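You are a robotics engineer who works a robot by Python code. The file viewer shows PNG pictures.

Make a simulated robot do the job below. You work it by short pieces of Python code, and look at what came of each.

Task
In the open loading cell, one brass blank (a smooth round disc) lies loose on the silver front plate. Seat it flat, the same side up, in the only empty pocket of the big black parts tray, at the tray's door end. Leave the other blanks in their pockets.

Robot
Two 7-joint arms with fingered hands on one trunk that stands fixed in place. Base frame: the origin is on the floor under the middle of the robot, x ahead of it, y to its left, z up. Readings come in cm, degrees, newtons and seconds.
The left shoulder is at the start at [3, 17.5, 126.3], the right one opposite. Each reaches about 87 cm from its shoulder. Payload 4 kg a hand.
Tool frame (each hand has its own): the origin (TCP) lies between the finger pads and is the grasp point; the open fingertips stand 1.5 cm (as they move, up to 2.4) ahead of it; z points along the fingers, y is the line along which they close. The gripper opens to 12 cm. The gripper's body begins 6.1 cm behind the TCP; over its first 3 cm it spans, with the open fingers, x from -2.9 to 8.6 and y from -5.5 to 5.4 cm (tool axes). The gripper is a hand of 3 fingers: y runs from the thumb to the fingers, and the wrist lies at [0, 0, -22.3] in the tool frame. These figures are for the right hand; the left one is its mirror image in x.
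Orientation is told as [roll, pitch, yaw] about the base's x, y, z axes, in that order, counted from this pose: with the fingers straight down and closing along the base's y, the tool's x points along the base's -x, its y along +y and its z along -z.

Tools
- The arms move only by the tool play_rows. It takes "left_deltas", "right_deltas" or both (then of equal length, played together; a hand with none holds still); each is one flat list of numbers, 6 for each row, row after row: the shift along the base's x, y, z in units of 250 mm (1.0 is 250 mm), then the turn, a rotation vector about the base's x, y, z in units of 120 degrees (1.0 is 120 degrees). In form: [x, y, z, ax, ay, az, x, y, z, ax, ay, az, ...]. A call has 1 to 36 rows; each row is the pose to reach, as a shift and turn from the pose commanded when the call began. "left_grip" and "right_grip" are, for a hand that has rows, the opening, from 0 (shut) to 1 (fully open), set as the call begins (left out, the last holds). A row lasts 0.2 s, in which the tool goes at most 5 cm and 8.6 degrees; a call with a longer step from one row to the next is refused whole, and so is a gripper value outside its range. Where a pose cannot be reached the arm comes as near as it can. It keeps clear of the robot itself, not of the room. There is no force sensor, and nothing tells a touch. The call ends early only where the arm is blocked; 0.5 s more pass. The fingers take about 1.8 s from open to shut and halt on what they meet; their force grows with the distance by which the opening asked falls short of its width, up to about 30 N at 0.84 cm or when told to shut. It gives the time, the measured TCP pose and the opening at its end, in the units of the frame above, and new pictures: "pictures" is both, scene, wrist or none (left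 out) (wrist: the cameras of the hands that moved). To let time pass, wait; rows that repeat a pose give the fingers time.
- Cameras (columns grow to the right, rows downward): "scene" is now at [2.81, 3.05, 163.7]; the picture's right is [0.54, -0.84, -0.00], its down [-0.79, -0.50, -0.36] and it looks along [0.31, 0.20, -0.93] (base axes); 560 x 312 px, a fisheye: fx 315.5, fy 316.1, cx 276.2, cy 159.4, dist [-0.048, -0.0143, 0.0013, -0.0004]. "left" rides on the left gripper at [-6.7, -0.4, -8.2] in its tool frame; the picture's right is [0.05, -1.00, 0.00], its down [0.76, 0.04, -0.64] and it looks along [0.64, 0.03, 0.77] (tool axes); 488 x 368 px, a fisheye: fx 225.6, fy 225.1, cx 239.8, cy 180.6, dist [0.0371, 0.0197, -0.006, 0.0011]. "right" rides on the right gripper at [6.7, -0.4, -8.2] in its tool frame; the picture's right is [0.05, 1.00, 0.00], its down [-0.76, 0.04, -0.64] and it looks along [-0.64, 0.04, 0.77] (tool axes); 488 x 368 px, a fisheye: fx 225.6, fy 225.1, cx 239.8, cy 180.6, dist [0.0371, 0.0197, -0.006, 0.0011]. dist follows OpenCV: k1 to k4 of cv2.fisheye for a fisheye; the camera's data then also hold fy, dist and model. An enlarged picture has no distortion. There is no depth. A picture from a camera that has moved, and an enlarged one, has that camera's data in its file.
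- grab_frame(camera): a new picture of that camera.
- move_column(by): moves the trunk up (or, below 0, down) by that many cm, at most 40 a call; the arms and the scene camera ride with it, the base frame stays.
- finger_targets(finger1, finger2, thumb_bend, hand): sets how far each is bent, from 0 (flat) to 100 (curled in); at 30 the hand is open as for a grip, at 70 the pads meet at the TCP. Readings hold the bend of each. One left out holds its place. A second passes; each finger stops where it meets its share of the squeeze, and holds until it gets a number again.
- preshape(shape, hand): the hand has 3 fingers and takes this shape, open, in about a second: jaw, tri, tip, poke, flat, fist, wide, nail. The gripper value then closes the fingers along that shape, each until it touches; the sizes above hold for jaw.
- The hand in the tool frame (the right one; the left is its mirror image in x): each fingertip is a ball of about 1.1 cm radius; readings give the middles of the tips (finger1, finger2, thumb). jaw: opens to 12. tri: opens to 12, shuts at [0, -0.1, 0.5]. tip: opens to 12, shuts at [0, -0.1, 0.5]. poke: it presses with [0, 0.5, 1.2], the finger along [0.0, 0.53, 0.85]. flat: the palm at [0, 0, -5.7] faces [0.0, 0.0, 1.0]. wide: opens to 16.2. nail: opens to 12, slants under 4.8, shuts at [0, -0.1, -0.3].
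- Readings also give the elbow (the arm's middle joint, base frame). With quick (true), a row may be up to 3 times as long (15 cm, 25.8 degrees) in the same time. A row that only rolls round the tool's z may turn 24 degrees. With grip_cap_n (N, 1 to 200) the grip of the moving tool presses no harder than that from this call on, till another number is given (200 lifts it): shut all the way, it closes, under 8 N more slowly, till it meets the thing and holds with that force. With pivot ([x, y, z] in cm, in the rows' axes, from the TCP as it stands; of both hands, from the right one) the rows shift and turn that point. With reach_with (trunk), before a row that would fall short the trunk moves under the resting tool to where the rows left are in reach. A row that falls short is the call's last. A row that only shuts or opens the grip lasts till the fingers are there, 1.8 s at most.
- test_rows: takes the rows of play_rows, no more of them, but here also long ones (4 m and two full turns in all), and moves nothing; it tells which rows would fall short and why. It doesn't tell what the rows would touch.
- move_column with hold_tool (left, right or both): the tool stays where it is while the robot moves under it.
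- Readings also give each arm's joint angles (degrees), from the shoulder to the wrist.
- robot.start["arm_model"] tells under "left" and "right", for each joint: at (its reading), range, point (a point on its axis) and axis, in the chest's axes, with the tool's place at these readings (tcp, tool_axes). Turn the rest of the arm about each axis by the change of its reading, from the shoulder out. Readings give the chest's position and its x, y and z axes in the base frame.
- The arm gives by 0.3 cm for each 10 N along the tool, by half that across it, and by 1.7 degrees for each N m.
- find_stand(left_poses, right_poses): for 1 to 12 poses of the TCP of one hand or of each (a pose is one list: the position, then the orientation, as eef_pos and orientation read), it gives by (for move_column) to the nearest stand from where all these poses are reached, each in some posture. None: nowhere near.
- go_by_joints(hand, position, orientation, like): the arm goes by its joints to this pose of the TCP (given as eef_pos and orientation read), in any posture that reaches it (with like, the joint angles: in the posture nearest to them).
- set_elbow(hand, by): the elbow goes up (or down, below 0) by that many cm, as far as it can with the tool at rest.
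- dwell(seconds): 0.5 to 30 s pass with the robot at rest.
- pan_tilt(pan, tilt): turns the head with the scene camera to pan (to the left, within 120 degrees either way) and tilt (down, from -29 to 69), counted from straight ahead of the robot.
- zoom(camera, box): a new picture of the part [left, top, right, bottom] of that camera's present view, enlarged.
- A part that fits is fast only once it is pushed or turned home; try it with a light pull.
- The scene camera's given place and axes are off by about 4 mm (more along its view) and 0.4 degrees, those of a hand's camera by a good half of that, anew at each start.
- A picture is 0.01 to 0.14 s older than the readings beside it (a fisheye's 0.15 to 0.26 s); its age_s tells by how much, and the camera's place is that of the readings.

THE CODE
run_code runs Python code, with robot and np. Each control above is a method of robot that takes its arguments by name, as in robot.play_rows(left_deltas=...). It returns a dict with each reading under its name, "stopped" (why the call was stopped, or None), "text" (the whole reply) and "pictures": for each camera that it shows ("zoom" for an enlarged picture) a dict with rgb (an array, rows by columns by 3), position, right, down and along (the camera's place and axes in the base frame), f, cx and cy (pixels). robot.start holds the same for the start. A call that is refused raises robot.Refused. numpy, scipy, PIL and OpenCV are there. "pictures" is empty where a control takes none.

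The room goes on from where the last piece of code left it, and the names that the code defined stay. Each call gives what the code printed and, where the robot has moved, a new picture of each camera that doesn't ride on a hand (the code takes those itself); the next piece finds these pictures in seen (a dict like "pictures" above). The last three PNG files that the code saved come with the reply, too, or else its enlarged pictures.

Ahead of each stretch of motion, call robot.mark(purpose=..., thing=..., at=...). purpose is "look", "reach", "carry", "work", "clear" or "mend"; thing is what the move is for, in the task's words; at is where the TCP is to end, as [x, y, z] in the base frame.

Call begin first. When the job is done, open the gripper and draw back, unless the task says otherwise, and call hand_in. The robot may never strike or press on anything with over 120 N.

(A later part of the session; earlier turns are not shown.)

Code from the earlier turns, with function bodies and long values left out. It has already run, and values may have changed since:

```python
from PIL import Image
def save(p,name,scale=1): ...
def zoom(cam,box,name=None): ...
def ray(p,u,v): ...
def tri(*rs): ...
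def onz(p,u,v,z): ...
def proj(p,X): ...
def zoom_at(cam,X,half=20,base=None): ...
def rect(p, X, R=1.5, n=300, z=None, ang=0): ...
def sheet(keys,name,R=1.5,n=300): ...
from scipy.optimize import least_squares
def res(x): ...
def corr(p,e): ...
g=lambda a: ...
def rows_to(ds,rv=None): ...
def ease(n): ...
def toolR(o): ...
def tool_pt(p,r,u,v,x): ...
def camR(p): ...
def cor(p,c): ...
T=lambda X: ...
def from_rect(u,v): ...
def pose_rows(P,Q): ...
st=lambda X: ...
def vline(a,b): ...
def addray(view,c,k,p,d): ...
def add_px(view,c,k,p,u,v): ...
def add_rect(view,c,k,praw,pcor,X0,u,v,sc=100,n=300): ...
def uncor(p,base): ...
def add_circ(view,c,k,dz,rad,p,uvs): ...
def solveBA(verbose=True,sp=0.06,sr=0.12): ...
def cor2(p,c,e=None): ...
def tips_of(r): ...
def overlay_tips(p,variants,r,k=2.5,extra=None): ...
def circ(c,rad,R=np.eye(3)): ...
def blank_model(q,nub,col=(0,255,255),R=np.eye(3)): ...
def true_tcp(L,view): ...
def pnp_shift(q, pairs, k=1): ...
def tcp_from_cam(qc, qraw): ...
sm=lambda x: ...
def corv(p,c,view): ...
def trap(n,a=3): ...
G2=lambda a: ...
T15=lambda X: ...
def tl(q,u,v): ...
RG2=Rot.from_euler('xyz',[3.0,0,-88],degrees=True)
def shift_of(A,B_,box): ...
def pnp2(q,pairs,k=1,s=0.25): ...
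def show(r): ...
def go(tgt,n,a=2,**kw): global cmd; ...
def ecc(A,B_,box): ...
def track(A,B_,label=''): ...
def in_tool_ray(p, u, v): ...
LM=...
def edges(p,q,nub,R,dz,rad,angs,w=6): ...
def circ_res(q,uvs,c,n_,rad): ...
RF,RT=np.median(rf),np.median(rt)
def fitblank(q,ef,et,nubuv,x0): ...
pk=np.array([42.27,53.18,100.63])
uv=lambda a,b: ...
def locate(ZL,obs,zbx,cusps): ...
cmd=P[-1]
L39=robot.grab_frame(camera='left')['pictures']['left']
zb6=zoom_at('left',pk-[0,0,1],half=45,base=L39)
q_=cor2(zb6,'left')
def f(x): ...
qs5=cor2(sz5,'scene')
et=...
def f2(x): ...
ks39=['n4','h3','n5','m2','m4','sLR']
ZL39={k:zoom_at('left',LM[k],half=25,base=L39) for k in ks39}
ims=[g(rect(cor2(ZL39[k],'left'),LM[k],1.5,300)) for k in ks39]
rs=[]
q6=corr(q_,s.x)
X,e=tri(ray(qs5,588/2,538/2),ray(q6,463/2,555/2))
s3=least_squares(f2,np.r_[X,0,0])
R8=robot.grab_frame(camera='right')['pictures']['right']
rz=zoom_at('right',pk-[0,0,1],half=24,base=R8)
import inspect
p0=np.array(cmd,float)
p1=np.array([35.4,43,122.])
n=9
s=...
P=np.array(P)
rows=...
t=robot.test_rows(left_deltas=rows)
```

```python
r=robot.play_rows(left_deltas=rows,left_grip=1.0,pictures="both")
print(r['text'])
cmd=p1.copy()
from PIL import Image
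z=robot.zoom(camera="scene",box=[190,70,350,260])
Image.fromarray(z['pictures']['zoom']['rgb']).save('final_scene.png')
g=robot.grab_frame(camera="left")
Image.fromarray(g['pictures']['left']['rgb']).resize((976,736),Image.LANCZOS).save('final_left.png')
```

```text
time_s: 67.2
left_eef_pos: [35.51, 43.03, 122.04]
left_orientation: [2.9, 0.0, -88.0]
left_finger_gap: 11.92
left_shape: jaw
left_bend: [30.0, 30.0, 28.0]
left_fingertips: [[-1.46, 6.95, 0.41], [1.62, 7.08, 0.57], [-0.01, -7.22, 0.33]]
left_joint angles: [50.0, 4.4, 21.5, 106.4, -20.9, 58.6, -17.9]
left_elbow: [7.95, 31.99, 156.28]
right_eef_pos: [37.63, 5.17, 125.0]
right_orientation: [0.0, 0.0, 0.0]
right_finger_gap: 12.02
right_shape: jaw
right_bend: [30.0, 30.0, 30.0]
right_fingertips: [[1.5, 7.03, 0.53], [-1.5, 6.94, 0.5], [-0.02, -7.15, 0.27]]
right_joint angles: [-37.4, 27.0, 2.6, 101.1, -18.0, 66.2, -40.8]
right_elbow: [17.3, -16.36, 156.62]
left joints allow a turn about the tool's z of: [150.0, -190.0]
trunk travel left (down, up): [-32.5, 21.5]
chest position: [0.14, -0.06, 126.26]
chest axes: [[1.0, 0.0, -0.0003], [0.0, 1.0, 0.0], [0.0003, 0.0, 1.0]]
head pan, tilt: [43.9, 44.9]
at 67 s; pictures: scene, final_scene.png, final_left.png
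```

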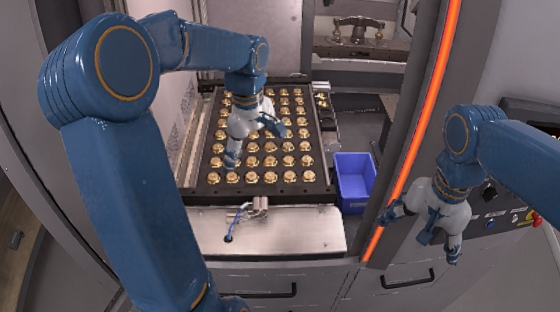

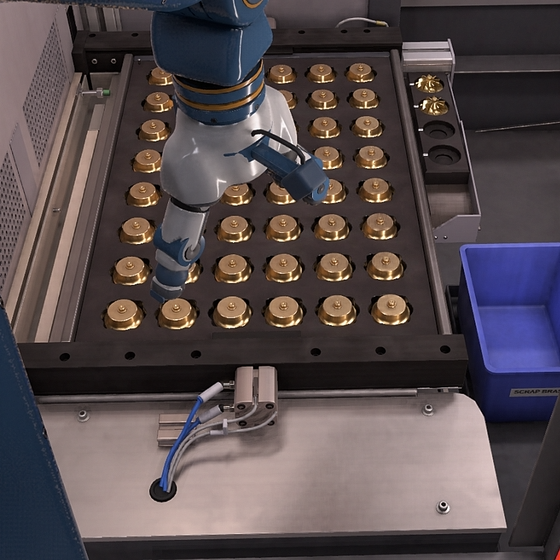

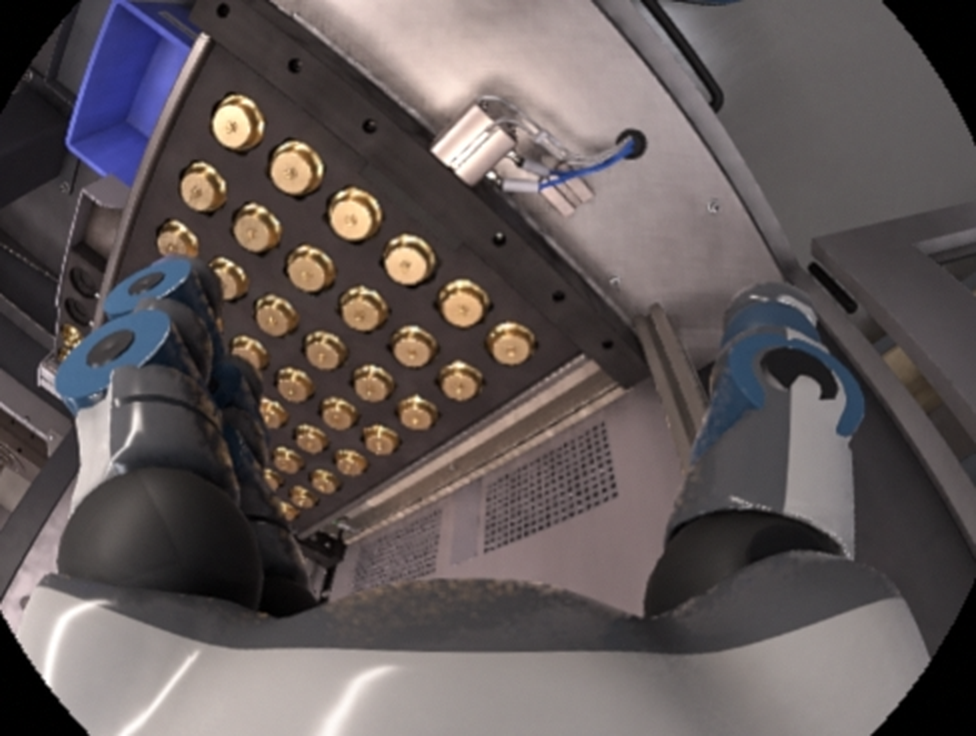

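Request:
hand_in()

```text
Handed in.
```

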